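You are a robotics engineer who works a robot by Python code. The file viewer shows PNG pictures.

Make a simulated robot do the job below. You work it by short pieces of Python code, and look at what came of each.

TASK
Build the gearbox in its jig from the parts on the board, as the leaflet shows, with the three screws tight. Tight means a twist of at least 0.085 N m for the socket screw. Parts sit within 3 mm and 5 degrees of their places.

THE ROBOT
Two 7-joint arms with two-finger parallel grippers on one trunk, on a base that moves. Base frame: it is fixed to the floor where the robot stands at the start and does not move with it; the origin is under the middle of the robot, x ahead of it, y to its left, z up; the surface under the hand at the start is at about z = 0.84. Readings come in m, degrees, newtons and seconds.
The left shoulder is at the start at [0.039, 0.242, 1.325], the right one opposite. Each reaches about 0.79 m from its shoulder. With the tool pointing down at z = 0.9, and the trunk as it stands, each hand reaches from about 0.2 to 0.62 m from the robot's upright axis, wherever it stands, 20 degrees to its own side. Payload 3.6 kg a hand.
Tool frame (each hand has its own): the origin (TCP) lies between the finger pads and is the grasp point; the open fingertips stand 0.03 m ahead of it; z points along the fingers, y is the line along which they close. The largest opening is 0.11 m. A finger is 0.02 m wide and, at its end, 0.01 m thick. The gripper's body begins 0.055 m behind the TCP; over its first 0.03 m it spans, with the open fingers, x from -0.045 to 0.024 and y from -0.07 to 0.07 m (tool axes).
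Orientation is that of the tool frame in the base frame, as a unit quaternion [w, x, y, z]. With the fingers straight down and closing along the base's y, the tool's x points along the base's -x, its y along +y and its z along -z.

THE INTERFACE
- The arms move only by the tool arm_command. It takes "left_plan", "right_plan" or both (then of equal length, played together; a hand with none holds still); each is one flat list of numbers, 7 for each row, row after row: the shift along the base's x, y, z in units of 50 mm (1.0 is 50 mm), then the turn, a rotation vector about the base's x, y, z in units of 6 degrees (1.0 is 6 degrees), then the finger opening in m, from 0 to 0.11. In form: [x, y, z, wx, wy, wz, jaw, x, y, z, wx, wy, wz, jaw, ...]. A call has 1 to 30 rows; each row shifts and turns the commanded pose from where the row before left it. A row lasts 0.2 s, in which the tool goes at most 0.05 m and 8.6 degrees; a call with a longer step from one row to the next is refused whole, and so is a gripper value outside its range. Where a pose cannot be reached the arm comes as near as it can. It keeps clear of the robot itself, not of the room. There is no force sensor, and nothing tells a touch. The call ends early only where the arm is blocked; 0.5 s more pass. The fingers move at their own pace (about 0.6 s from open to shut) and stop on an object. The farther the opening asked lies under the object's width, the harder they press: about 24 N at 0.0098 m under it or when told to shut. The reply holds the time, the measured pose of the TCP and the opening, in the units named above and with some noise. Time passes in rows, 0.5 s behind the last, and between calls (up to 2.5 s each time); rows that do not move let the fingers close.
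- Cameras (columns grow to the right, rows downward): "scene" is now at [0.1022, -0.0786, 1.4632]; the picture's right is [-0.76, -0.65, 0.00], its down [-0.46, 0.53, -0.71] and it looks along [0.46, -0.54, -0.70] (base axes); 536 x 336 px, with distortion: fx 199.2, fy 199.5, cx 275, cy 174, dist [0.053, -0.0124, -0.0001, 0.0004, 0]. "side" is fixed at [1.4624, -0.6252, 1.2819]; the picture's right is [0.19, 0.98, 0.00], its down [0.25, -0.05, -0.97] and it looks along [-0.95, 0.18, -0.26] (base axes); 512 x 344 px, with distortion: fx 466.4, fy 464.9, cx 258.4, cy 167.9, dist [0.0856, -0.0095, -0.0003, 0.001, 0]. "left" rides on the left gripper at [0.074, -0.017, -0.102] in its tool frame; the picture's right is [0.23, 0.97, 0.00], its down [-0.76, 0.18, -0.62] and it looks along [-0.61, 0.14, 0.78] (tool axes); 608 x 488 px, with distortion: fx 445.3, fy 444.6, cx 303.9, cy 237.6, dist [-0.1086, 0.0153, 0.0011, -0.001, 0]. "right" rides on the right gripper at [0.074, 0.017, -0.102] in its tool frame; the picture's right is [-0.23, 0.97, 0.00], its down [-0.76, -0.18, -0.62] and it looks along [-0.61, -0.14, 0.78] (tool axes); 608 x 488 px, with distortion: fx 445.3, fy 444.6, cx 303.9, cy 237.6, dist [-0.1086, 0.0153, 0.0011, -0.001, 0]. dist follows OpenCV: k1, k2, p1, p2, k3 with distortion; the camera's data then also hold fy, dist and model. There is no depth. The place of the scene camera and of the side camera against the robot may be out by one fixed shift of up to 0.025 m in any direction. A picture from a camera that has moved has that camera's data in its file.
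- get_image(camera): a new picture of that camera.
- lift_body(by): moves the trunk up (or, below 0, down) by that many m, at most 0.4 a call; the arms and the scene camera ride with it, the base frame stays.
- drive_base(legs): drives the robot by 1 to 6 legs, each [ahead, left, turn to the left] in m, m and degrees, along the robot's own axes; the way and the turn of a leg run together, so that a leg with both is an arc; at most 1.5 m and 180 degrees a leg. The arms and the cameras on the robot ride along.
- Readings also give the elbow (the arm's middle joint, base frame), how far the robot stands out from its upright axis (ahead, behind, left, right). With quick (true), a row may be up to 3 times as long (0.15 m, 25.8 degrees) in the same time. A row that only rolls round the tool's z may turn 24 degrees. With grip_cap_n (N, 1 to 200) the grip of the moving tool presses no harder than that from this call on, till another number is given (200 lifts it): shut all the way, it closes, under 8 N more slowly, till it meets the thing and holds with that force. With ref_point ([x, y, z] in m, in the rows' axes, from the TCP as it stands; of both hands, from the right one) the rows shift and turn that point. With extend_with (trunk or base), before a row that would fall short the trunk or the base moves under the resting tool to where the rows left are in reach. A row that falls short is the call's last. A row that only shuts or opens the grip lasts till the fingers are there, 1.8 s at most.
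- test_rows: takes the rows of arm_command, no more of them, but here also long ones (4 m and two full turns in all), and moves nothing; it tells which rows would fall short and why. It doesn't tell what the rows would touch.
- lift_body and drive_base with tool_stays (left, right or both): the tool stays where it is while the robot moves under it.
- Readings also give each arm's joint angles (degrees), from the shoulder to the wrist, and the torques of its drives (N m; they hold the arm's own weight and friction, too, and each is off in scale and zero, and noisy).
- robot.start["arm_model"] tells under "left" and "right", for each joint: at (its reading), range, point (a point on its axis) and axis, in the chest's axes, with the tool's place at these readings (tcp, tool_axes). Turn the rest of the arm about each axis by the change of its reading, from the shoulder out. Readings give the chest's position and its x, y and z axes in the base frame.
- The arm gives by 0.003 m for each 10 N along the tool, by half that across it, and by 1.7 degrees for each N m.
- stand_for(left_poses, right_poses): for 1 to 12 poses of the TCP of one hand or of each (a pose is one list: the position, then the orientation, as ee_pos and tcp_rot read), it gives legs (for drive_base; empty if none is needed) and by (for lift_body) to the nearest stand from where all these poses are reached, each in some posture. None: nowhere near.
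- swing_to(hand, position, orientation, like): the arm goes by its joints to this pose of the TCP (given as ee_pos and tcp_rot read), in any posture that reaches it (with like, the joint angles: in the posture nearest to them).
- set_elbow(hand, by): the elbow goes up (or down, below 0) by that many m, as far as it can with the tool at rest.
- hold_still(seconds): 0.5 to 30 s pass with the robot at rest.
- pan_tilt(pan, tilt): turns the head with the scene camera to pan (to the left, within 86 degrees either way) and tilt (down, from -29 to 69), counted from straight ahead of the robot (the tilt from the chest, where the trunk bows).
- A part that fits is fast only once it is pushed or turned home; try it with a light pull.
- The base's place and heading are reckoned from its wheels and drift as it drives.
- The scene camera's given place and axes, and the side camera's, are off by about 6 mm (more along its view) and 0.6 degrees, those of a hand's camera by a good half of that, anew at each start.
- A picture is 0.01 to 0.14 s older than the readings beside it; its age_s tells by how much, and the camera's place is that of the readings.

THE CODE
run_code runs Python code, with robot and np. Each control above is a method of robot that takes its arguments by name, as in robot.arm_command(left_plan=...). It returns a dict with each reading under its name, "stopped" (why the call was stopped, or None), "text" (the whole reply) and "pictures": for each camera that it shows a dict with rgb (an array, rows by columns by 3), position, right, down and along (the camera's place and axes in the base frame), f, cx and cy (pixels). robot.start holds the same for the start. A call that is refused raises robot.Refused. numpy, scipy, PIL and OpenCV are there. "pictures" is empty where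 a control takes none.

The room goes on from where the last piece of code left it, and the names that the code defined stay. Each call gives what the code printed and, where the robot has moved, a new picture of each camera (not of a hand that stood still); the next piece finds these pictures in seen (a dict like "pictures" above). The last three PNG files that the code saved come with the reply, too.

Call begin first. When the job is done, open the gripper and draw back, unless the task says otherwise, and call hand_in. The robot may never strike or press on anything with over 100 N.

Request:
begin()

```text
The code runs in /workdir/runs/start0.
time: 0.0
left_ee_pos: [0.4107, -0.0079, 1.2543]
left_tcp_rot: [0.0, 0.0, 1.0, 0.0]
left_grip_width: 0.1098
left_joint angles: [115.6, 10.5, -96.0, 90.6, 146.2, -107.0, 112.6]
left_joint torques: [15.65, 1.5, 6.87, -1.51, 0.1, 0.09, 0.11]
left_elbow: [0.3275, 0.2699, 1.4448]
right_ee_pos: [0.3301, -0.374, 1.2592]
right_tcp_rot: [0.0, 0.0, 1.0, -0.001]
right_grip_width: 0.11
right_joint angles: [86.8, 78.5, -57.8, 122.0, 163.7, -148.0, 106.0]
right_joint torques: [8.46, 1.4, 5.82, -1.16, 0.02, 0.1, -0.02]
right_elbow: [0.1279, -0.5405, 1.3324]
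trunk travel left (down, up): [-0.44, 0.323]
robot x, y, heading: [0.0017, -0.0019, -0.1]
stands out: [0.468, 0.276, 0.328, 0.613]
chest position: [0.0192, -0.0005, 1.3266]
chest axes: [[0.9986, 0.0, -0.052], [0.0, 1.0, 0.0002], [0.052, -0.0002, 0.9986]]
head pan, tilt: [-49.2, 44.7]
at 0 s; pictures: scene, right, left, side
```

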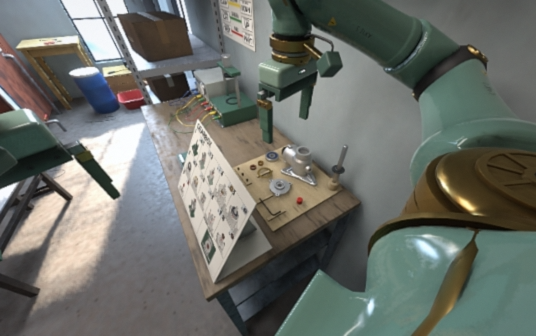

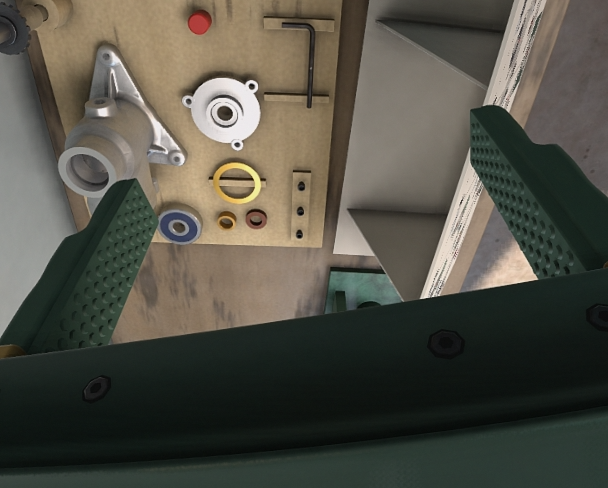

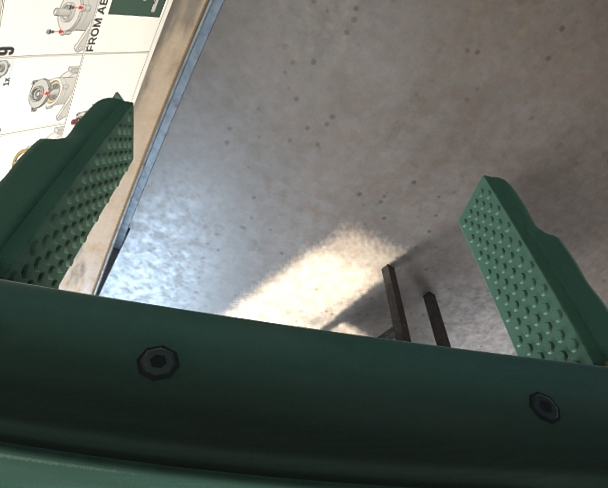

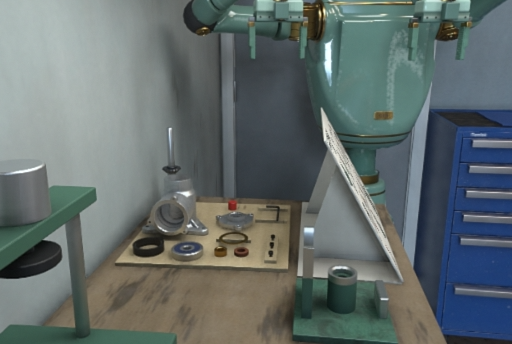

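```python
import numpy as np, cv2, json
from PIL import Image
s=robot.start
print(s.keys())
for k,v in s.items():
    if k not in('pictures','text'): print(k,v)
for c,p in s['pictures'].items():
    print(c,{k:(v if k!='rgb' else v.shape) for k,v in p.items()})
def save(img,name,scale=1,crop=None):
    if crop is not None:
        x0,y0,x1,y1=crop; img=img[y0:y1,x0:x1]
    if scale!=1: img=cv2.resize(img,None,fx=scale,fy=scale,interpolation=cv2.INTER_CUBIC)
    Image.fromarray(np.ascontiguousarray(img)).save(name)
save(s['pictures']['scene']['rgb'],'a.png',4,(130,40,400,320))
save(s['pictures']['side']['rgb'],'b.png',3,(0,90,460,344))
save(s['pictures']['right']['rgb'],'c.png',3,(0,0,420,330))
```

```text
dict_keys(['stopped', 'text', 'time', 'left_ee_pos', 'left_tcp_rot', 'left_grip_width', 'left_joint angles', 'left_joint torques', 'left_elbow', 'right_ee_pos', 'right_tcp_rot', 'right_grip_width', 'right_joint angles', 'right_joint torques', 'right_elbow', 'trunk travel left (down, up)', 'robot x, y, heading', 'stands out', 'chest position', 'chest axes', 'head pan, tilt', 'pictures', 'arm_model'])
stopped None
time 0.0
left_ee_pos [0.4107, -0.0079, 1.2543]
left_tcp_rot [0.0, 0.0, 1.0, 0.0]
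left_grip_width 0.1098
left_joint angles [115.6, 10.5, -96.0, 90.6, 146.2, -107.0, 112.6]
left_joint torques [15.65, 1.5, 6.87, -1.51, 0.1, 0.09, 0.11]
left_elbow [0.3275, 0.2699, 1.4448]
right_ee_pos [0.3301, -0.374, 1.2592]
right_tcp_rot [0.0, 0.0, 1.0, -0.001]
right_grip_width 0.11
right_joint angles [86.8, 78.5, -57.8, 122.0, 163.7, -148.0, 106.0]
right_joint torques [8.46, 1.4, 5.82, -1.16, 0.02, 0.1, -0.02]
right_elbow [0.1279, -0.5405, 1.3324]
trunk travel left (down, up) [-0.44, 0.323]
robot x, y, heading [0.0017, -0.0019, -0.1]
stands out [0.468, 0.276, 0.328, 0.613]
chest position [0.0192, -0.0005, 1.3266]
chest axes [[0.9986, 0.0, -0.052], [0.0, 1.0, 0.0002], [0.052, -0.0002, 0.9986]]
head pan, tilt [-49.2, 44.7]
arm_model {'left': {'at': [115.55, 10.51, -96.01, 90.64, 146.22, -106.97, 112.65], 'range': [[-66.0, 170.0], [-23.0, 147.0], [-147.0, 147.0], [2.0, 144.0], [-164.0, 164.0], [-164.0, 164.0], [-172.0, 172.0]], 'point': [[0.0195, 0.1739, 0.0002], [0.0195, 0.242, 0.0002], [0.1025, 0.259, 0.0399], [0.3023, 0.2704, 0.1321], [0.3465, 0.1851, 0.1426], [0.3855, -0.0068, 0.1386], [0.3883, -0.0068, 0.0836]], 'axis': [[0.0, -1.0, 0.0002], [-0.4317, 0.0002, 0.902], [-0.8869, -0.1824, -0.4244], [0.4121, 0.1027, -0.9053], [-0.1988, 0.9798, 0.0206], [-0.8242, 0.3336, 0.4576], [-0.0522, 0.0003, 0.9986]], 'slides': [False, False, False, False, False, False, False], 'tcp': [0.3954, -0.0069, -0.0512], 'tool_axes': [[-0.9986, -0.0001, -0.0522], [0.0, 1.0, -0.0003], [0.0522, -0.0003, -0.9986]]}, 'right': {'at': [86.83, 78.49, -57.77, 121.97, 163.67, -148.04, 106.04], 'range': [[-66.0, 170.0], [-23.0, 147.0], [-147.0, 147.0], [2.0, 144.0], [-164.0, 164.0], [-164.0, 164.0], [-172.0, 172.0]], 'point': [[0.0195, -0.1734, 0.0003], [0.0195, -0.2415, 0.0003], [0.0381, -0.3332, -0.0007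], [0.1066, -0.5423, 0.0111], [0.1821, -0.5029, 0.057], [0.3038, -0.3732, 0.139], [0.3067, -0.3732, 0.084]], 'axis': [[0.0, -1.0, 0.0002], [-0.055, -0.0002, -0.9985], [0.1993, -0.9799, -0.0108], [-0.4752, -0.1063, 0.8734], [0.6215, 0.6621, 0.4187], [0.8574, 0.2389, -0.4559], [0.0526, -0.0008, -0.9986]], 'slides': [False, False, False, False, False, False, False], 'tcp': [0.3138, -0.3734, -0.0508], 'tool_axes': [[-0.9986, 0.0, -0.0526], [0.0, 1.0, -0.0008], [0.0526, -0.0008, -0.9986]]}}
scene {'position': array([ 0.1022, -0.0786,  1.4632]), 'right': array([-7.572e-01, -6.532e-01,  2.000e-04]), 'down': array([-0.4596,  0.5325, -0.7108]), 'along': array([ 0.4642, -0.5383, -0.7034]), 'f': 199.2, 'cx': 275.0, 'cy': 174.0, 'fy': 199.5, 'dist': array([ 0.053 , -0.0124, -0.0001,  0.0004,  0.    ]), 'model': 'radial', 'age_s': 0.041, 'rgb': (336, 536, 3)}
right {'position': array([ 0.256 , -0.3567,  1.3598]), 'right': array([ 0.2279,  0.9736, -0.    ]), 'down': array([ 0.7604, -0.1779,  0.6245]), 'along': array([ 0.6082, -0.1424, -0.781 ]), 'f': 445.3, 'cx': 303.9, 'cy': 237.6, 'fy': 444.6, 'dist': array([-0.1086,  0.0153,  0.0011, -0.001 ,  0.    ]), 'model': 'radial', 'age_s': 0.023, 'rgb': (488, 608, 3)}
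left {'position': array([ 0.3393, -0.0248,  1.3564]), 'right': array([-0.2271,  0.9738,  0.0017]), 'down': array([0.7622, 0.1767, 0.6228]), 'along': array([ 0.6061,  0.1428, -0.7825]), 'f': 445.3, 'cx': 303.9, 'cy': 237.6, 'fy': 444.6, 'dist': array([-0.1086,  0.0153,  0.0011, -0.001 ,  0.    ]), 'model': 'radial', 'age_s': 0.037, 'rgb': (488, 608, 3)}
side {'position': array([ 1.4624, -0.6252,  1.2819]), 'right': array([0.1891, 0.982 , 0.    ]), 'down': array([ 0.2534, -0.0488, -0.9661]), 'along': array([-0.9487,  0.1827, -0.258 ]), 'f': 466.4, 'cx': 258.4, 'cy': 167.9, 'fy': 464.9, 'dist': array([ 0.0856, -0.0095, -0.0003,  0.001 ,  0.    ]), 'model': 'radial', 'age_s': 0.024, 'rgb': (344, 512, 3)}
at 0 s; pictures: a.png, b.png, c.png
```

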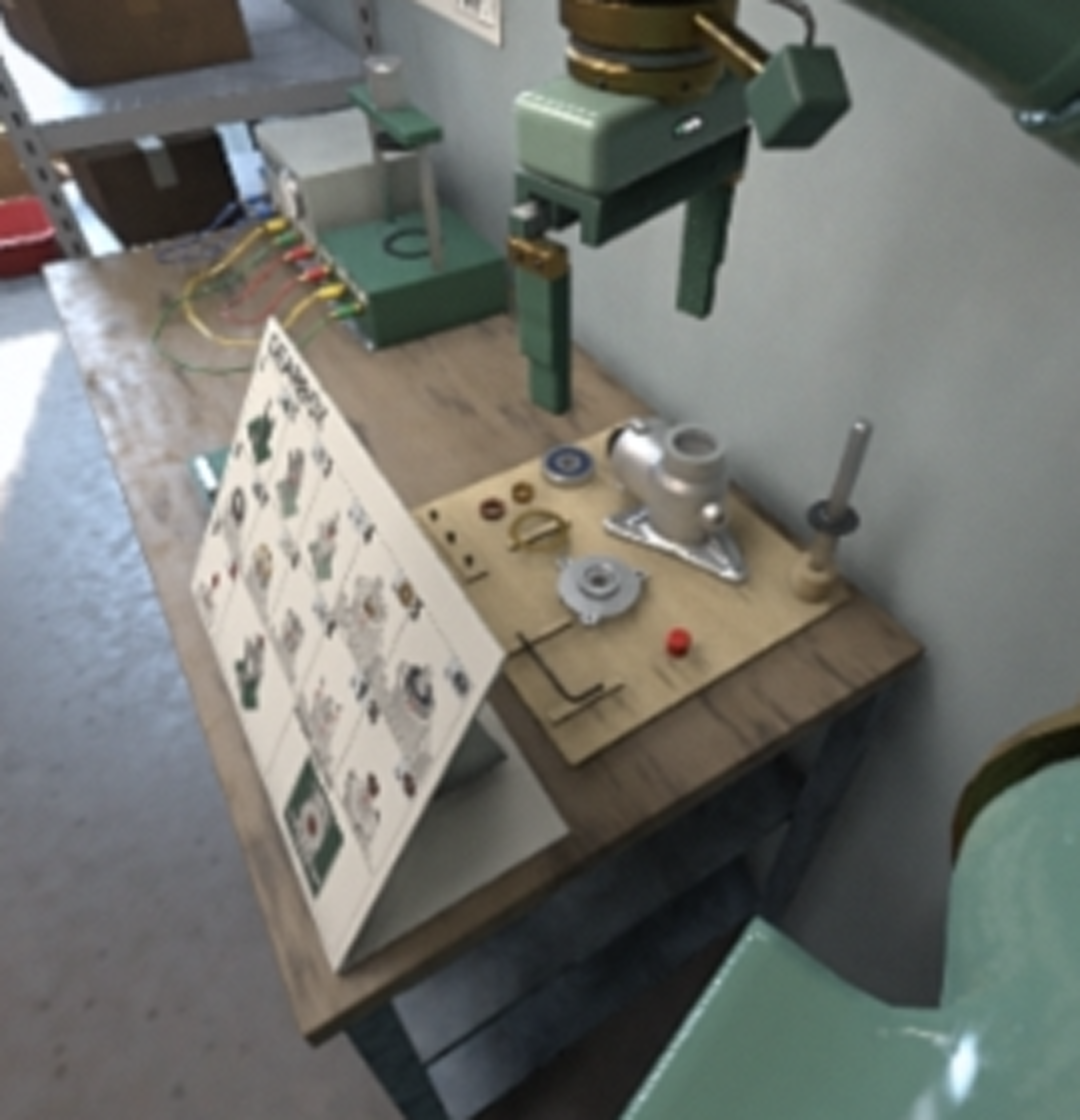

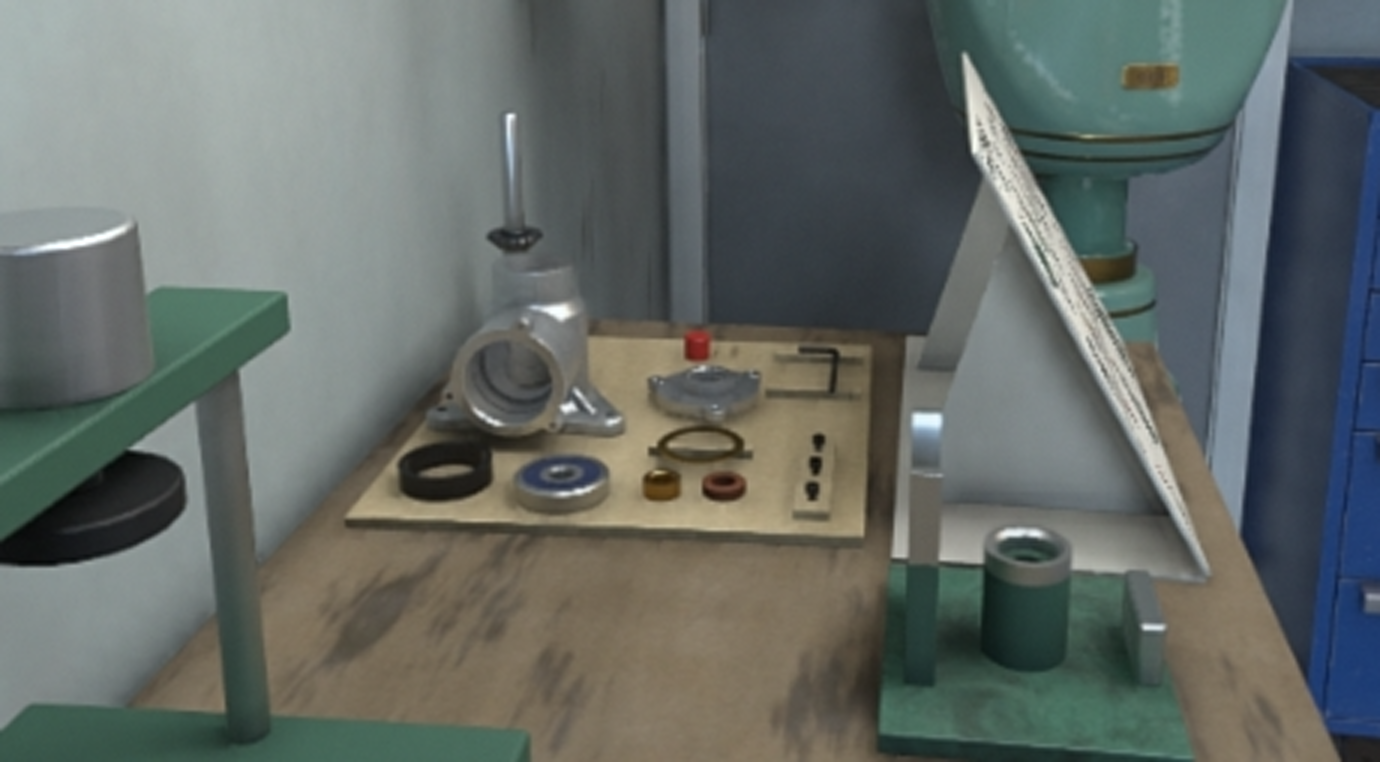

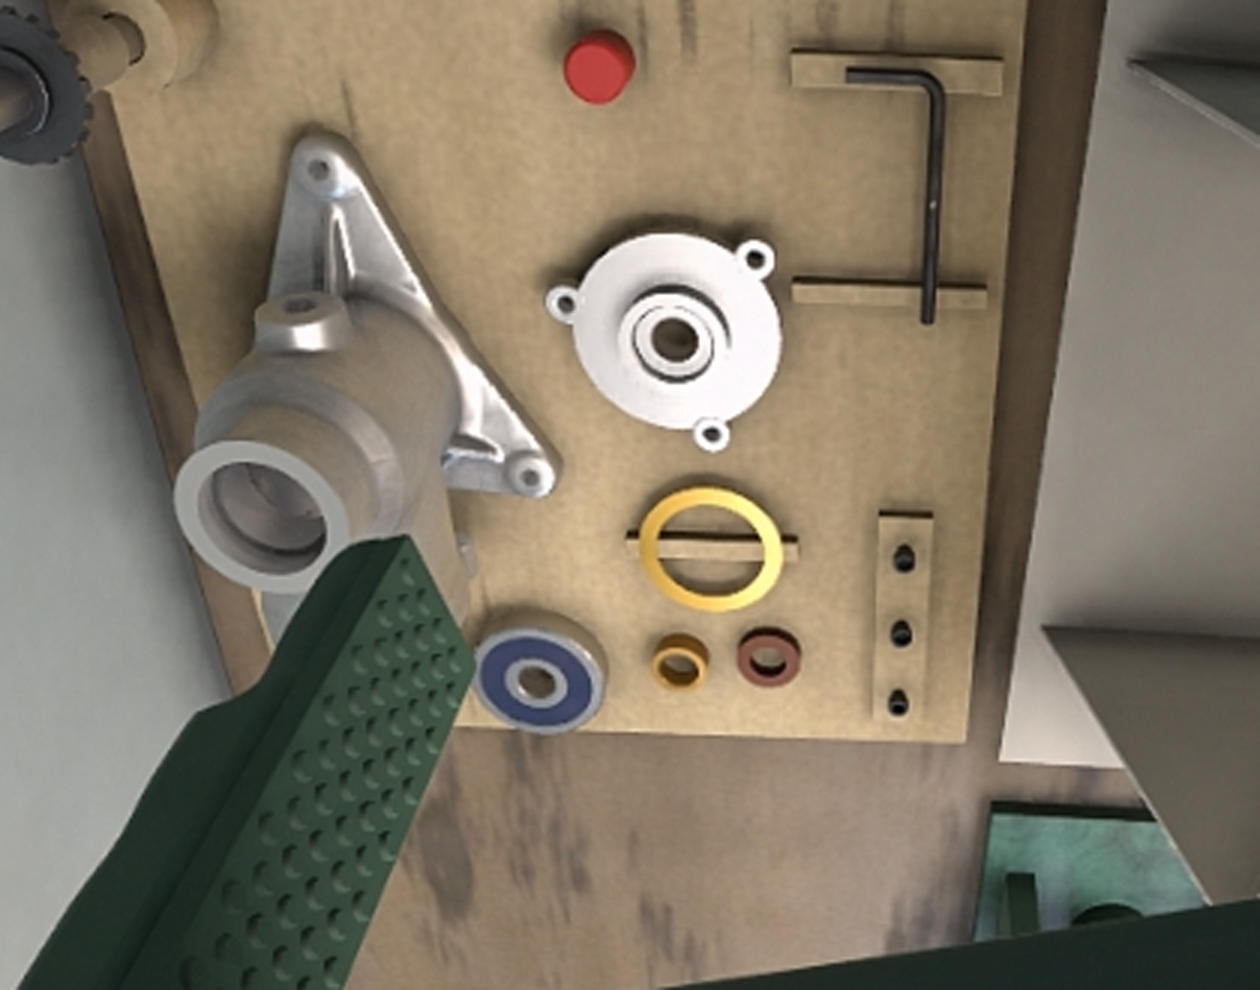

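```python
from scipy.spatial.transform import Rotation as Rot
np.set_printoptions(precision=4,suppress=True,linewidth=150)
def Kd(p): return np.array([[p['f'],0,p['cx']],[0,p['fy'],p['cy']],[0,0,1.]]),np.array(p['dist'],float)
def Rc(p): return np.stack([p['right'],p['down'],p['along']],1)
def ray(p,u,v):
    K,d=Kd(p)
    n=cv2.undistortPointsIter(np.array([[[u,v]]],float),K,d,None,None,(cv2.TERM_CRITERIA_COUNT|cv2.TERM_CRITERIA_EPS,50,1e-9))[0,0]
    r=Rc(p)@np.array([n[0],n[1],1]); return r/np.linalg.norm(r)
def onz(p,u,v,z):
    r=ray(p,u,v); o=np.array(p['position']); return o+r*(z-o[2])/r[2]
def proj(p,X):
    X=np.atleast_2d(np.array(X,float)); K,d=Kd(p)
    c=(X-p['position'])@Rc(p)
    uv,_=cv2.projectPoints(c,np.zeros(3),np.zeros(3),K,d); return uv[:,0]
def tri(obs):
    A=np.zeros((3,3));b=np.zeros(3)
    for p,u,v in obs:
        r=ray(p,u,v);M=np.eye(3)-np.outer(r,r);A+=M;b+=M@p['position']
    X=np.linalg.solve(A,b)
    return X,[np.round(proj(p,X)[0]-[u,v],1) for p,u,v in obs]
P=s['pictures']
sc=P['scene'];sd=P['side'];rr=P['right']
f=lambda u,v:(130+u/4,40+v/4)
for n,(u,v) in dict(nearL=(308,1035),nearR=(925,648),farL=(45,265),boardNL=(575,762),boardNR=(850,595),leafNL=(338,972),leafNR=(570,830)).items():
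    print(n,onz(sc,*f(u,v),0.84))
print('red',tri([(sc,*f(679,640)),(sd,697/3,90+338/3),(rr,598/3,70/3)]))
print('bearing',tri([(sc,*f(568,461)),(sd,562/3,90+472/3),(rr,535/3,680/3)]))
print('shaft top',tri([(sc,*f(861,425)),(sd,510/3,90+115/3)]))
print('leaf top near',tri([(sc,*f(503,655)),(sd,965/3,90+55/3)]))
print('leaf top far',tri([(sc,*f(273,318)),(sd,972/3,90+152/3)]))
for n,(u,v) in dict(jigFR=(880,745),jigFL=(1190,755),jigNR=(890,565),leafFL=(1208,578),leafFR=(893,555),bFL=(864,540),bFR=(347,520)).items():
    print(n,onz(sd,u/3,90+v/3,0.845))
```

```text
nearL [ 0.3409 -0.0755  0.84  ]
nearR [ 0.1612 -0.6568  0.84  ]
farL [ 1.5843 -0.4602  0.84  ]
boardNL [ 0.3361 -0.3434  0.84  ]
boardNR [ 0.247  -0.6717  0.84  ]
leafNL [ 0.3569 -0.1116  0.84  ]
leafNR [ 0.2998 -0.2954  0.84  ]
red (array([ 0.3301, -0.479 ,  0.8848]), [array([-0.4, -0.4]), array([-1.3, -0.1]), array([ 2.9, -2.4])])
bearing (array([ 0.5731, -0.604 ,  0.8818]), [array([0. , 0.6]), array([-1.5, -0.8]), array([1.8, 1.1])])
shaft top (array([ 0.272 , -0.623 ,  1.0726]), [array([ 0.2, -0.3]), array([0.3, 0.3])])
leaf top near (array([ 0.3021, -0.2405,  1.1201]), [array([-2.4,  1.4]), array([-2.2, -0.6])])
leaf top far (array([ 0.6946, -0.3656,  1.118 ]), [array([-1.5,  0.6]), array([-2.9, -0.6])])
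jigFR [ 0.8569 -0.4545  0.845 ]
jigFL [ 0.8913 -0.304   0.845 ]
jigNR [ 0.6777 -0.3995  0.845 ]
leafFL [ 0.7281 -0.2086  0.845 ]
leafFR [ 0.6653 -0.394   0.845 ]
bFL [ 0.6418 -0.4073  0.845 ]
bFR [ 0.5444 -0.7452  0.845 ]
at 0 s; pictures: none, as the robot has not moved
```

```python
ims=[]
for pan,tilt in [(0,40),(50,40),(86,35),(0,69)]:
    r=robot.pan_tilt(pan=pan,tilt=tilt)
    pc=r['pictures'].get('scene') or robot.get_image(camera='scene')['pictures']['scene']
    ims.append(pc)
    print(list(r['pictures']),r['time'])
save(np.vstack([np.hstack([ims[0]['rgb'],ims[1]['rgb']]),np.hstack([ims[2]['rgb'],ims[3]['rgb']])]),'a.png',1.5)
print(r['text'])
```

```text
[] 1.6
[] 3.1
[] 4.6
[] 6.6
time: 6.6
left_ee_pos: [0.4107, -0.0078, 1.2544]
left_tcp_rot: [0.0, 0.0, 1.0, 0.0]
left_grip_width: 0.1098
left_joint angles: [115.6, 10.5, -96.0, 90.6, 146.2, -107.0, 112.6]
left_joint torques: [15.57, 1.23, 6.7, -1.69, 0.06, 0.08, 0.04]
left_elbow: [0.3275, 0.2699, 1.4448]
right_ee_pos: [0.3301, -0.374, 1.2592]
right_tcp_rot: [0.0, 0.0, 1.0, -0.001]
right_grip_width: 0.11
right_joint angles: [86.8, 78.5, -57.8, 122.0, 163.7, -148.0, 106.0]
right_joint torques: [8.52, 1.1, 5.93, -1.2, 0.01, 0.06, 0.01]
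right_elbow: [0.1279, -0.5405, 1.3324]
trunk travel left (down, up): [-0.44, 0.323]
robot x, y, heading: [0.0017, -0.0019, -0.1]
stands out: [0.468, 0.276, 0.328, 0.613]
chest position: [0.0192, -0.0004, 1.3266]
chest axes: [[0.9986, 0.0, -0.052], [0.0, 1.0, 0.0002], [0.052, -0.0002, 0.9986]]
head pan, tilt: [0.1, 68.8]
at 7 s; pictures: scene, side, a.png
```

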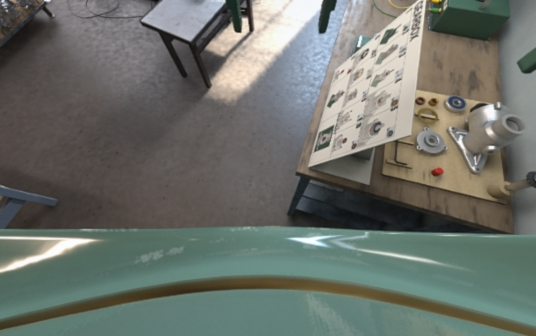

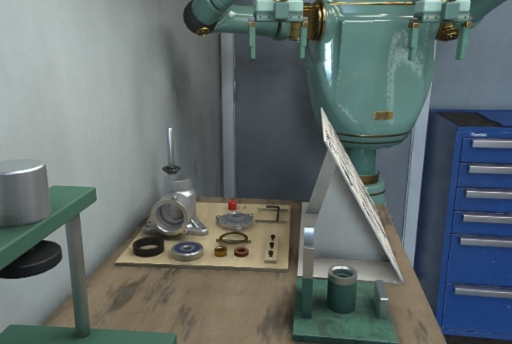

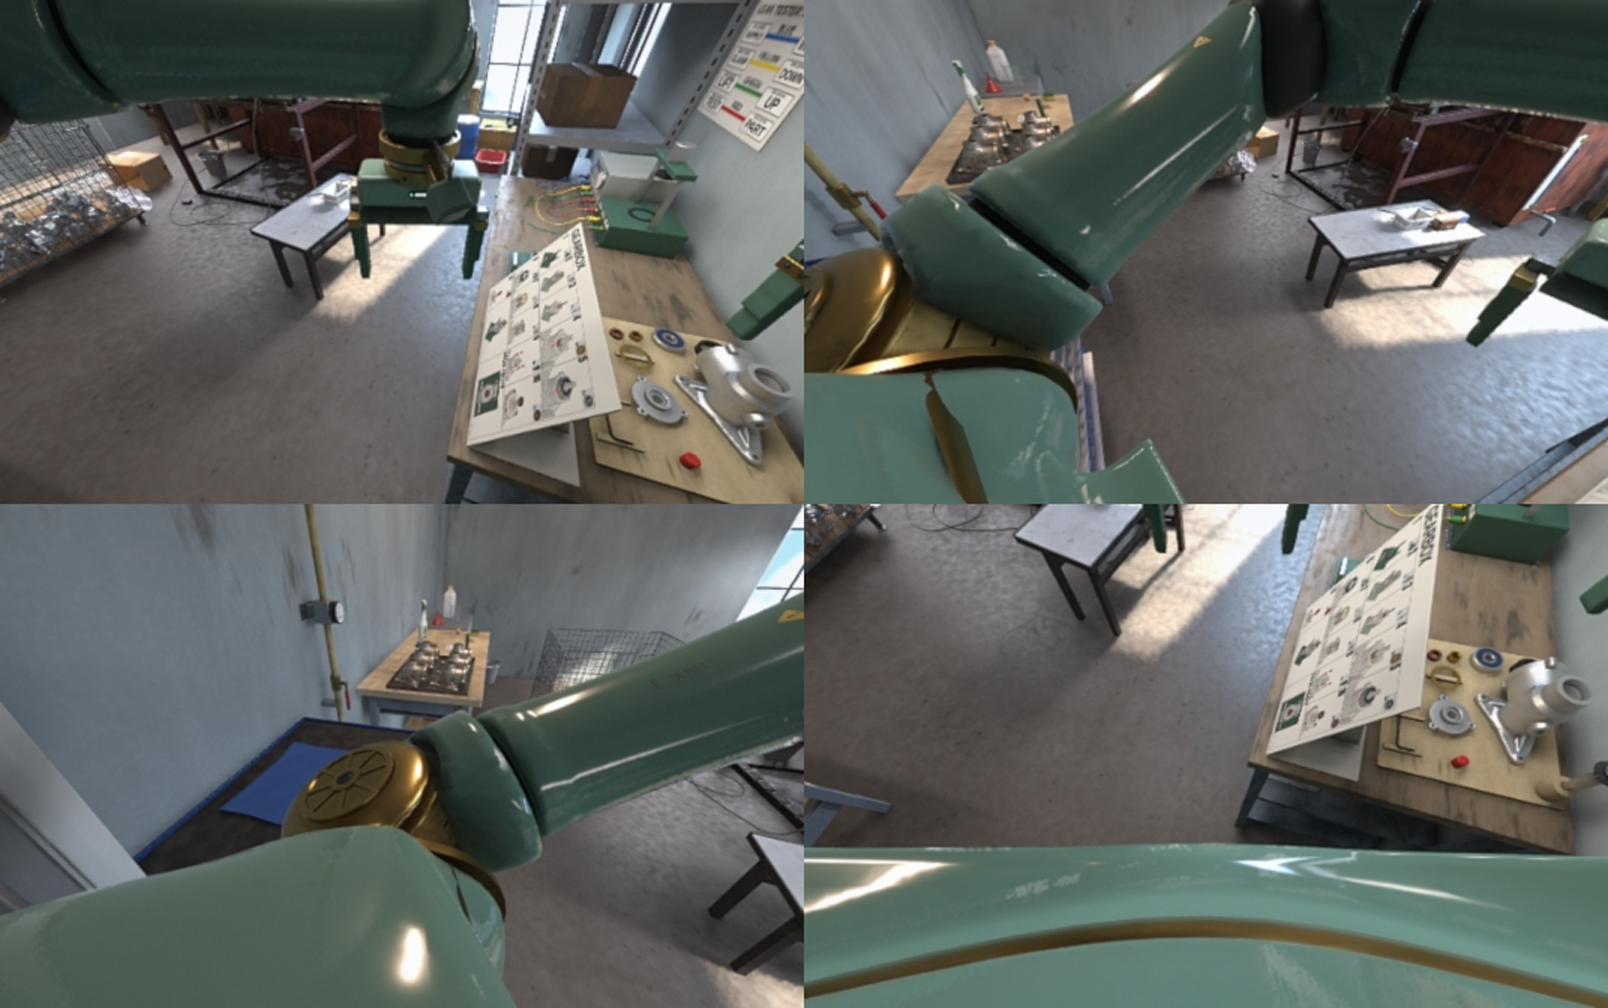

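```python
p=seen['scene']
for n,(u,v) in dict(lowleg1=(209,87),lowleg2=(185,77),lowleg3=(251,31),bench=(55,203),tableleg=(290,213),cage=(50,18)).items(): print(n,onz(p,u,v,0))
for n,(u,v) in dict(NL=(296,171),FL=(348,0),NR=(511,232),FR=(498,40)).items(): print(n,onz(p,u,v,0.84))
print(p['position'])
```

```text
lowleg1 [1.5017 0.6029 0.    ]
lowleg2 [1.6143 0.8349 0.    ]
lowleg3 [2.2335 0.2516 0.    ]
bench [0.4357 1.5384 0.    ]
tableleg [ 0.3579 -0.1062  0.    ]
cage [2.3631 2.3104 0.    ]
NL [ 0.3397 -0.0663  0.84  ]
FL [ 1.174  -0.3285  0.84  ]
NR [ 0.1616 -0.6408  0.84  ]
FR [ 0.9028 -0.887   0.84  ]
[ 0.1017 -0.0001  1.4268]
at 7 s; pictures: none, as the robot has not moved
```

```python
r=robot.drive_base(legs=[[0,0.38,0],[0.78,0,0],[0,0,-107.3]])
print(r['text'])
r=robot.pan_tilt(pan=0,tilt=45)
```

```text
time: 12.4
left_ee_pos: [0.4123, 0.1159, 1.2546]
left_tcp_rot: [0.0, -0.003, 1.0, 0.0]
left_grip_width: 0.1098
left_joint angles: [115.6, 10.5, -96.0, 90.6, 146.3, -107.0, 112.6]
left_joint torques: [15.36, 1.49, 7.09, -1.58, 0.09, 0.12, 0.07]
left_elbow: [0.3262, 0.3922, 1.4434]
right_ee_pos: [0.3316, -0.2511, 1.2589]
right_tcp_rot: [-0.001, -0.002, 1.0, 0.0]
right_grip_width: 0.11
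right_joint angles: [86.9, 78.5, -57.8, 121.9, 163.8, -148.1, 106.1]
right_joint torques: [8.55, 1.01, 6.11, -1.37, -0.02, 0.05, 0.04]
right_elbow: [0.1269, -0.4178, 1.3307]
trunk travel left (down, up): [-0.44, 0.323]
robot x, y, heading: [-0.001, 0.1225, 0.4]
stands out: [0.468, 0.276, 0.328, 0.613]
chest position: [0.0193, 0.1202, 1.327]
chest axes: [[0.9986, 0.0027, -0.052], [-0.0027, 1.0, 0.0002], [0.052, 0.0, 0.9986]]
head pan, tilt: [0.1, 68.8]
stopped in leg 1: the robot was blocked (the scanner: something stands in the base's way); the commanded pose is now the measured one
at 14 s; pictures: scene, right, left, side
```

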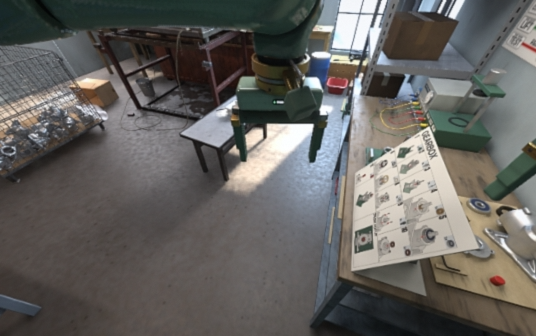

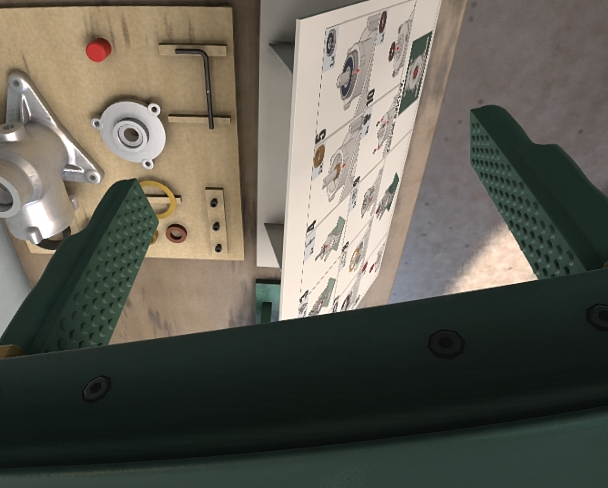

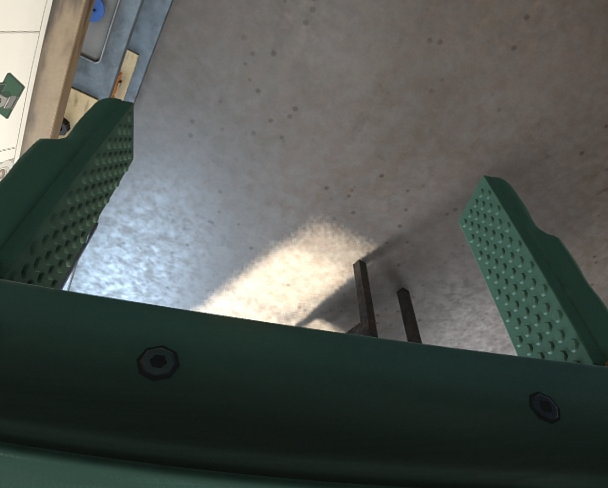

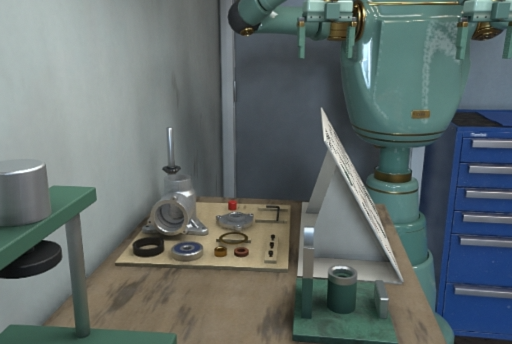

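```python
def img(c): return robot.get_image(camera=c)['pictures'][c]
ims=[]
for pan,tilt in [(86,69),(45,69)]:
    r=robot.pan_tilt(pan=pan,tilt=tilt); ims.append(img('scene'))
save(np.hstack([i['rgb'] for i in ims]),'a.png',1.5)
```

```text
at 17 s; pictures: scene, side, a.png
```

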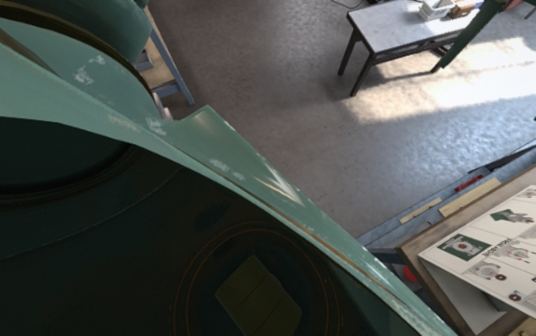

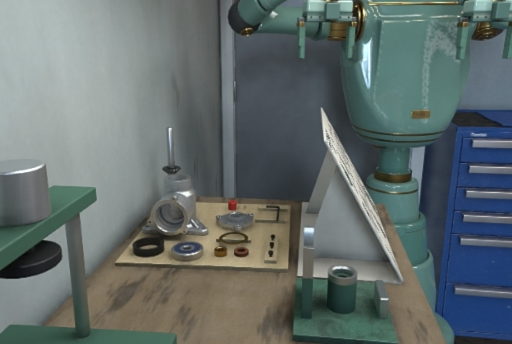

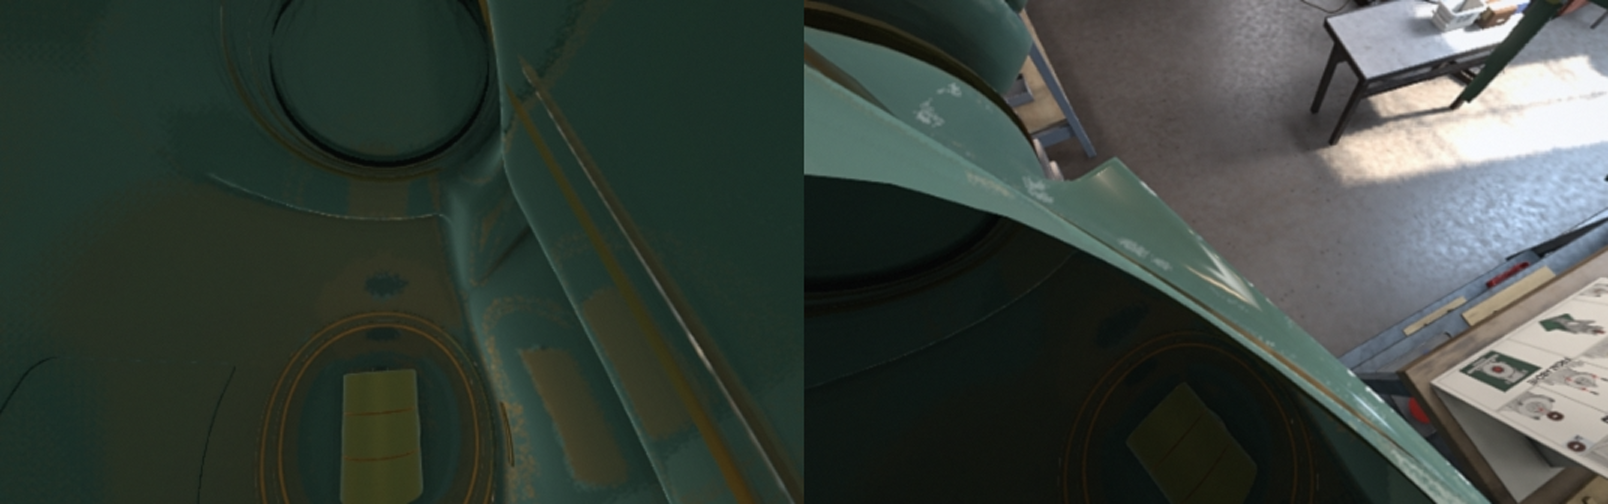

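```python
def q2R(q): return Rot.from_quat([q[1],q[2],q[3],q[0]]).as_matrix()
def R2q(R):
    q=Rot.from_matrix(R).as_quat(); return [float(q[3]),float(q[0]),float(q[1]),float(q[2])]
def Rz(a): return Rot.from_euler('z',a,degrees=True).as_matrix()
def Rax(ax,a):
    ax=np.array(ax,float); return Rot.from_rotvec(ax/np.linalg.norm(ax)*np.radians(a)).as_matrix()
R0=np.diag([-1.,1,-1])
def down(a): return Rz(a)@R0
S={'last':r}
cmd={}
grip={'left':0.11,'right':0.11}
def meas(h,r=None):
    r=r or S['last']; return np.array(r[h+'_ee_pos']),q2R(r[h+'_tcp_rot'])
def sync(r,hands=('left','right')):
    S['last']=r
    for h in hands: cmd[h]=meas(h,r)
sync(r)
def rows_to(p0,R0_,p1,R1,g,step=0.03,rstep=7.5,n=None):
    dp=np.array(p1,float)-p0; rv=Rot.from_matrix(R1@R0_.T).as_rotvec()*180/np.pi
    if n is None: n=max(1,int(np.ceil(max(np.linalg.norm(dp)/step,np.linalg.norm(rv)/rstep)-1e-9)))
    return [list(dp/n/0.05)+list(rv/n/6)+[g] for _ in range(n)]
def send(h,rows,**kw):
    r=None
    for i in range(0,len(rows),30):
        ch=rows[i:i+30]
        r=robot.arm_command(**{h+'_plan':[float(x) for w in ch for x in w]},**kw)
        S['last']=r
        p,R=cmd[h]
        for w in ch:
            p=p+np.array(w[:3])*0.05; R=Rot.from_rotvec(np.radians(np.array(w[3:6])*6)).as_matrix()@R
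        cmd[h]=(p,R); grip[h]=ch[-1][6]
        if r['stopped']:
            print('STOPPED',r['stopped']); print(r['text'].split('head pan')[-1]); sync(r,[h]); break
    return r
def move(h,p=None,R=None,g=None,d=None,step=0.03,rstep=7.5,**kw):
    p0,Ra=cmd[h]
    if p is None: p=p0
    if d is not None: p=np.array(p)+np.array(d)
    if R is None: R=Ra
    if g is None: g=grip[h]
    return send(h,rows_to(p0,Ra,p,R,g,step,rstep),**kw)
def test(h,poses):
    p0,Ra=cmd[h]; rows=[]
    for p,R in poses:
        rows+=rows_to(p0,Ra,p,R,grip[h],0.12,25); p0,Ra=np.array(p),R
    r=robot.test_rows(**{h+'_plan':[float(x) for w in rows for x in w]})
    return r['text']
def st(h):
    p,R=meas(h); pc,Rc_=cmd[h]; r=S['last']
    print(h,'p',p,'err mm',np.round((p-pc)*1000,1),'rot',np.round(np.degrees(Rot.from_matrix(R@Rc_.T).as_rotvec()),2),'w',r[h+'_grip_width'],'J',r[h+'_joint angles'],'t',r['time'])
print(test('left',[([0.3,0.45,1.27],down(110))]))
```

```text
left hand would fall short: row 5 (row 5: joint 3, 7 at its end (1 is at the shoulder); short by 0.052 m and 17.0 degrees; another posture of the arm reaches the last pose; with extend_with the robot looks for a place from which the rows are in reach)
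at 17 s; pictures: scene, side
```

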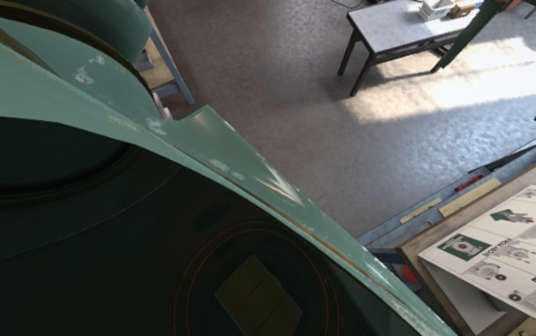

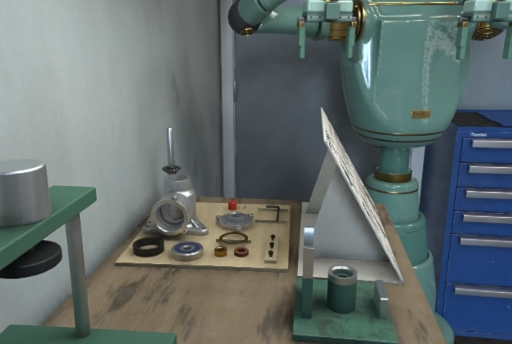

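```python
for p,R in [([0.3,0.5,1.27],down(70)),([0.3,0.55,1.25],Rax([0,1,0],45)@down(0)),([0.3,0.55,1.25],Rax([0,1,0],40)@down(40)),([0.3,0.55,1.2],Rax([0,1,0],30)@down(60))]:
    print(test('left',[(p,R)]))
```

```text
every row is in reach
left hand would fall short: row 2, 3, 4 (row 2: joint 5 at its end (1 is at the shoulder); short by 0.059 m and 7.0 degrees; another posture of the arm reaches the last pose; with extend_with the robot looks for a place from which the rows are in reach)
left hand would fall short: row 2, 3, 4 (row 2: joint 5 at its end (1 is at the shoulder); short by 0.05 m and 7.0 degrees; another posture of the arm reaches the last pose; with extend_with the robot looks for a place from which the rows are in reach)
left hand would fall short: row 4 (row 4: joint 3, 5 at its end (1 is at the shoulder); short by 0.047 m and 8.0 degrees; another posture of the arm reaches the last pose; with extend_with the robot looks for a place from which the rows are in reach)
at 17 s; pictures: scene, side
```

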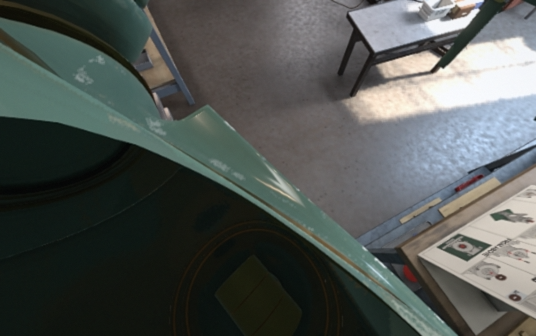

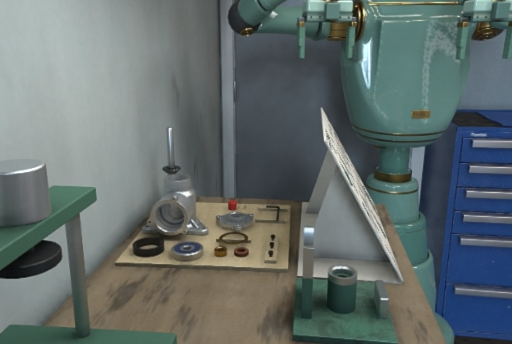

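```python
r=move('left',[0.3,0.5,1.27],down(70)); st('left'); print(list(r['pictures']))
```

```text
left p [0.2984 0.5007 1.2702] err mm [-1.6  0.7  0.2] rot [-0.28 -0.2  -0.36] w 0.1098 J [150.5, 83.4, -122.3, 126.4, 160.3, -134.7, 163.9] t 20.4
[]
at 20 s; pictures: scene, left, side
```

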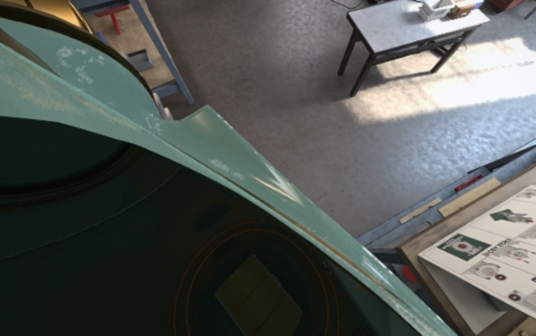

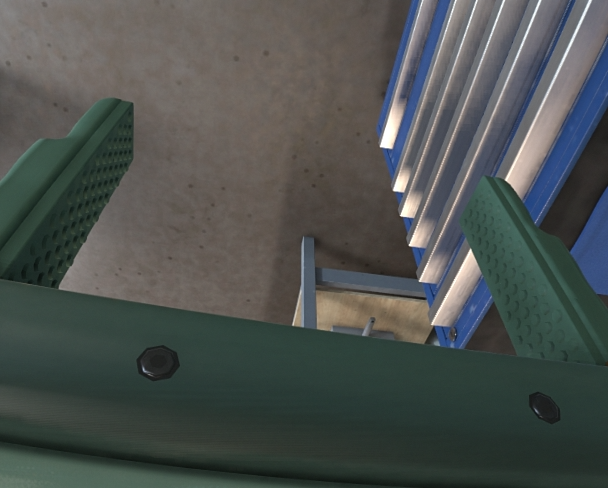

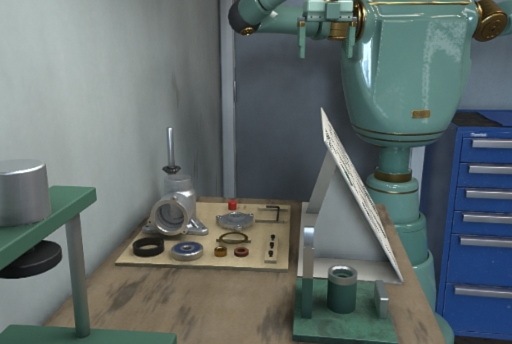

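```python
p=seen['left']
for n,(u,v) in dict(a=(378,135),b=(412,0),leg=(305,238)).items(): print(n,onz(p,u,v,0.0),onz(p,u,v,0.1))
for z in (0.9,1.0,1.05): print(z,onz(p,463,348,z),onz(p,608,70,z), onz(seen['side'],457,126,z))
for x in (-0.4,-0.3,-0.2,-0.1):
    o=seen['side']['position'];d=ray(seen['side'],457,126);print(o+d*(x-o[0])/d[0])
```

```text
a [0.1291 1.0955 0.    ] [0.1408 1.0467 0.1   ]
b [0.017  0.6827 0.    ] [0.0369 0.6639 0.1   ]
leg [0.4266 1.5027 0.    ] [0.4167 1.4242 0.1   ]
0.9 [0.0965 1.0708 0.9   ] [-0.0238  0.6027  0.9   ] [-0.5138  0.7004  0.9   ]
1.0 [0.1375 0.9344 1.    ] [0.0426 0.5652 1.    ] [0.0037 0.3533 1.    ]
1.05 [0.158  0.8662 1.05  ] [0.0758 0.5464 1.05  ] [0.2624 0.1797 1.05  ]
[-0.4     0.6241  0.922 ]
[-0.3     0.557   0.9413]
[-0.2     0.4899  0.9606]
[-0.1     0.4228  0.98  ]
at 20 s; pictures: none, as the robot has not moved
```

```python
r=move('left',[0.38,0.2,1.27],down(0)); st('left')
robot.pan_tilt(pan=0,tilt=60)
r=robot.drive_base(legs=[[0.10,0,0],[0.2,0.17,0]]); sync(r)
print(r['text'])
```

```text
left p [0.3788 0.1992 1.2689] err mm [-1.2 -0.8 -1.1] rot [ 0.    0.11 -0.23] w 0.1098 J [121.3, 26.4, -98.1, 107.8, 149.0, -105.7, 111.9] t 23.0
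time: 28.6
left_ee_pos: [0.6824, 0.3778, 1.2695]
left_tcp_rot: [0.001, -0.002, 1.0, 0.0]
left_grip_width: 0.1098
left_joint angles: [121.2, 26.5, -98.1, 107.8, 148.8, -105.5, 111.9]
left_joint torques: [13.98, -0.37, 6.85, -1.64, -0.02, 0.14, 0.08]
left_elbow: [0.5985, 0.6516, 1.4612]
right_ee_pos: [0.6356, -0.0734, 1.2586]
right_tcp_rot: [0.0, -0.005, 1.0, 0.0]
right_grip_width: 0.11
right_joint angles: [86.7, 78.5, -57.8, 121.9, 163.5, -147.9, 105.9]
right_joint torques: [8.21, 1.61, 5.9, -1.16, -0.07, 0.14, 0.01]
right_elbow: [0.4334, -0.2428, 1.3321]
trunk travel left (down, up): [-0.44, 0.323]
robot x, y, heading: [0.3029, 0.2967, 0.4]
stands out: [0.436, 0.287, 0.416, 0.613]
chest position: [0.3209, 0.2971, 1.3277]
chest axes: [[0.9986, 0.008, -0.0515], [-0.008, 1.0, 0.0], [0.0515, 0.0004, 0.9987]]
head pan, tilt: [0.0, 60.0]
at 29 s; pictures: scene, right, left, side
```

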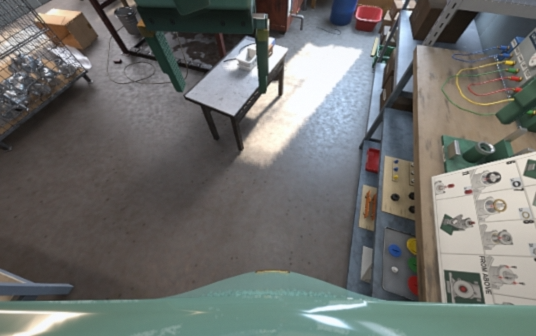

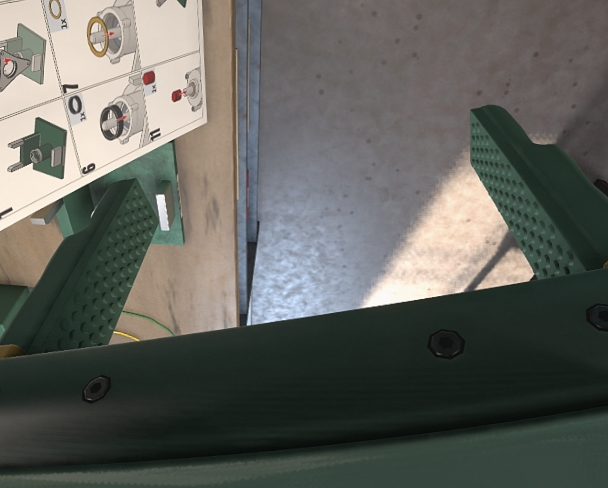

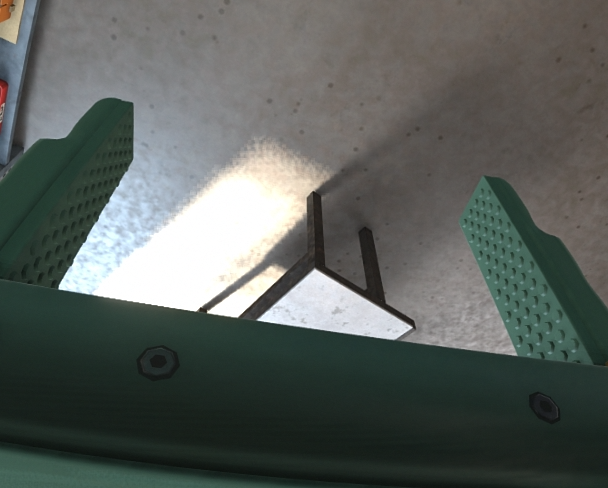

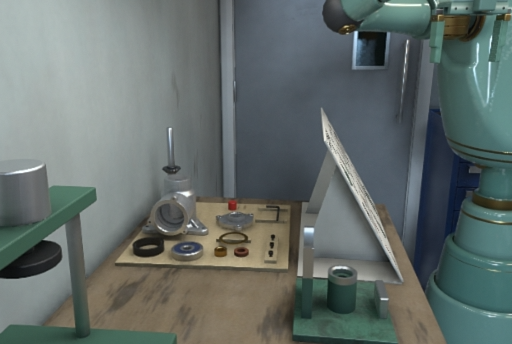

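```python
r=robot.drive_base(legs=[[0.49,0.10,0],[0,0,-107.7]]); sync(r)
print(r['text'])
r=robot.pan_tilt(pan=0,tilt=40)
```

```text
time: 38.9
left_ee_pos: [0.7499, 0.0195, 1.2698]
left_tcp_rot: [0.001, 0.808, 0.589, -0.001]
left_grip_width: 0.1098
left_joint angles: [121.2, 26.5, -98.1, 107.8, 148.8, -105.5, 112.0]
left_joint torques: [14.17, 0.88, 6.51, -1.9, 0.04, 0.09, 0.08]
left_elbow: [1.0415, 0.0131, 1.4619]
right_ee_pos: [0.3368, 0.204, 1.2586]
right_tcp_rot: [0.001, 0.807, 0.59, 0.0]
right_grip_width: 0.11
right_joint angles: [86.6, 78.5, -57.7, 122.0, 163.4, -147.8, 105.8]
right_joint torques: [8.87, 0.61, 5.88, -1.12, 0.04, -0.06, 0.03]
right_elbow: [0.2368, 0.4482, 1.3334]
trunk travel left (down, up): [-0.44, 0.323]
robot x, y, heading: [0.794, 0.4066, -107.5]
stands out: [0.436, 0.317, 0.415, 0.613]
chest position: [0.7871, 0.3874, 1.3264]
chest axes: [[-0.3029, -0.9516, -0.0515], [0.9529, -0.3033, 0.0003], [-0.016, -0.049, 0.9987]]
head pan, tilt: [0.0, 60.0]
at 40 s; pictures: scene, right, left, side
```

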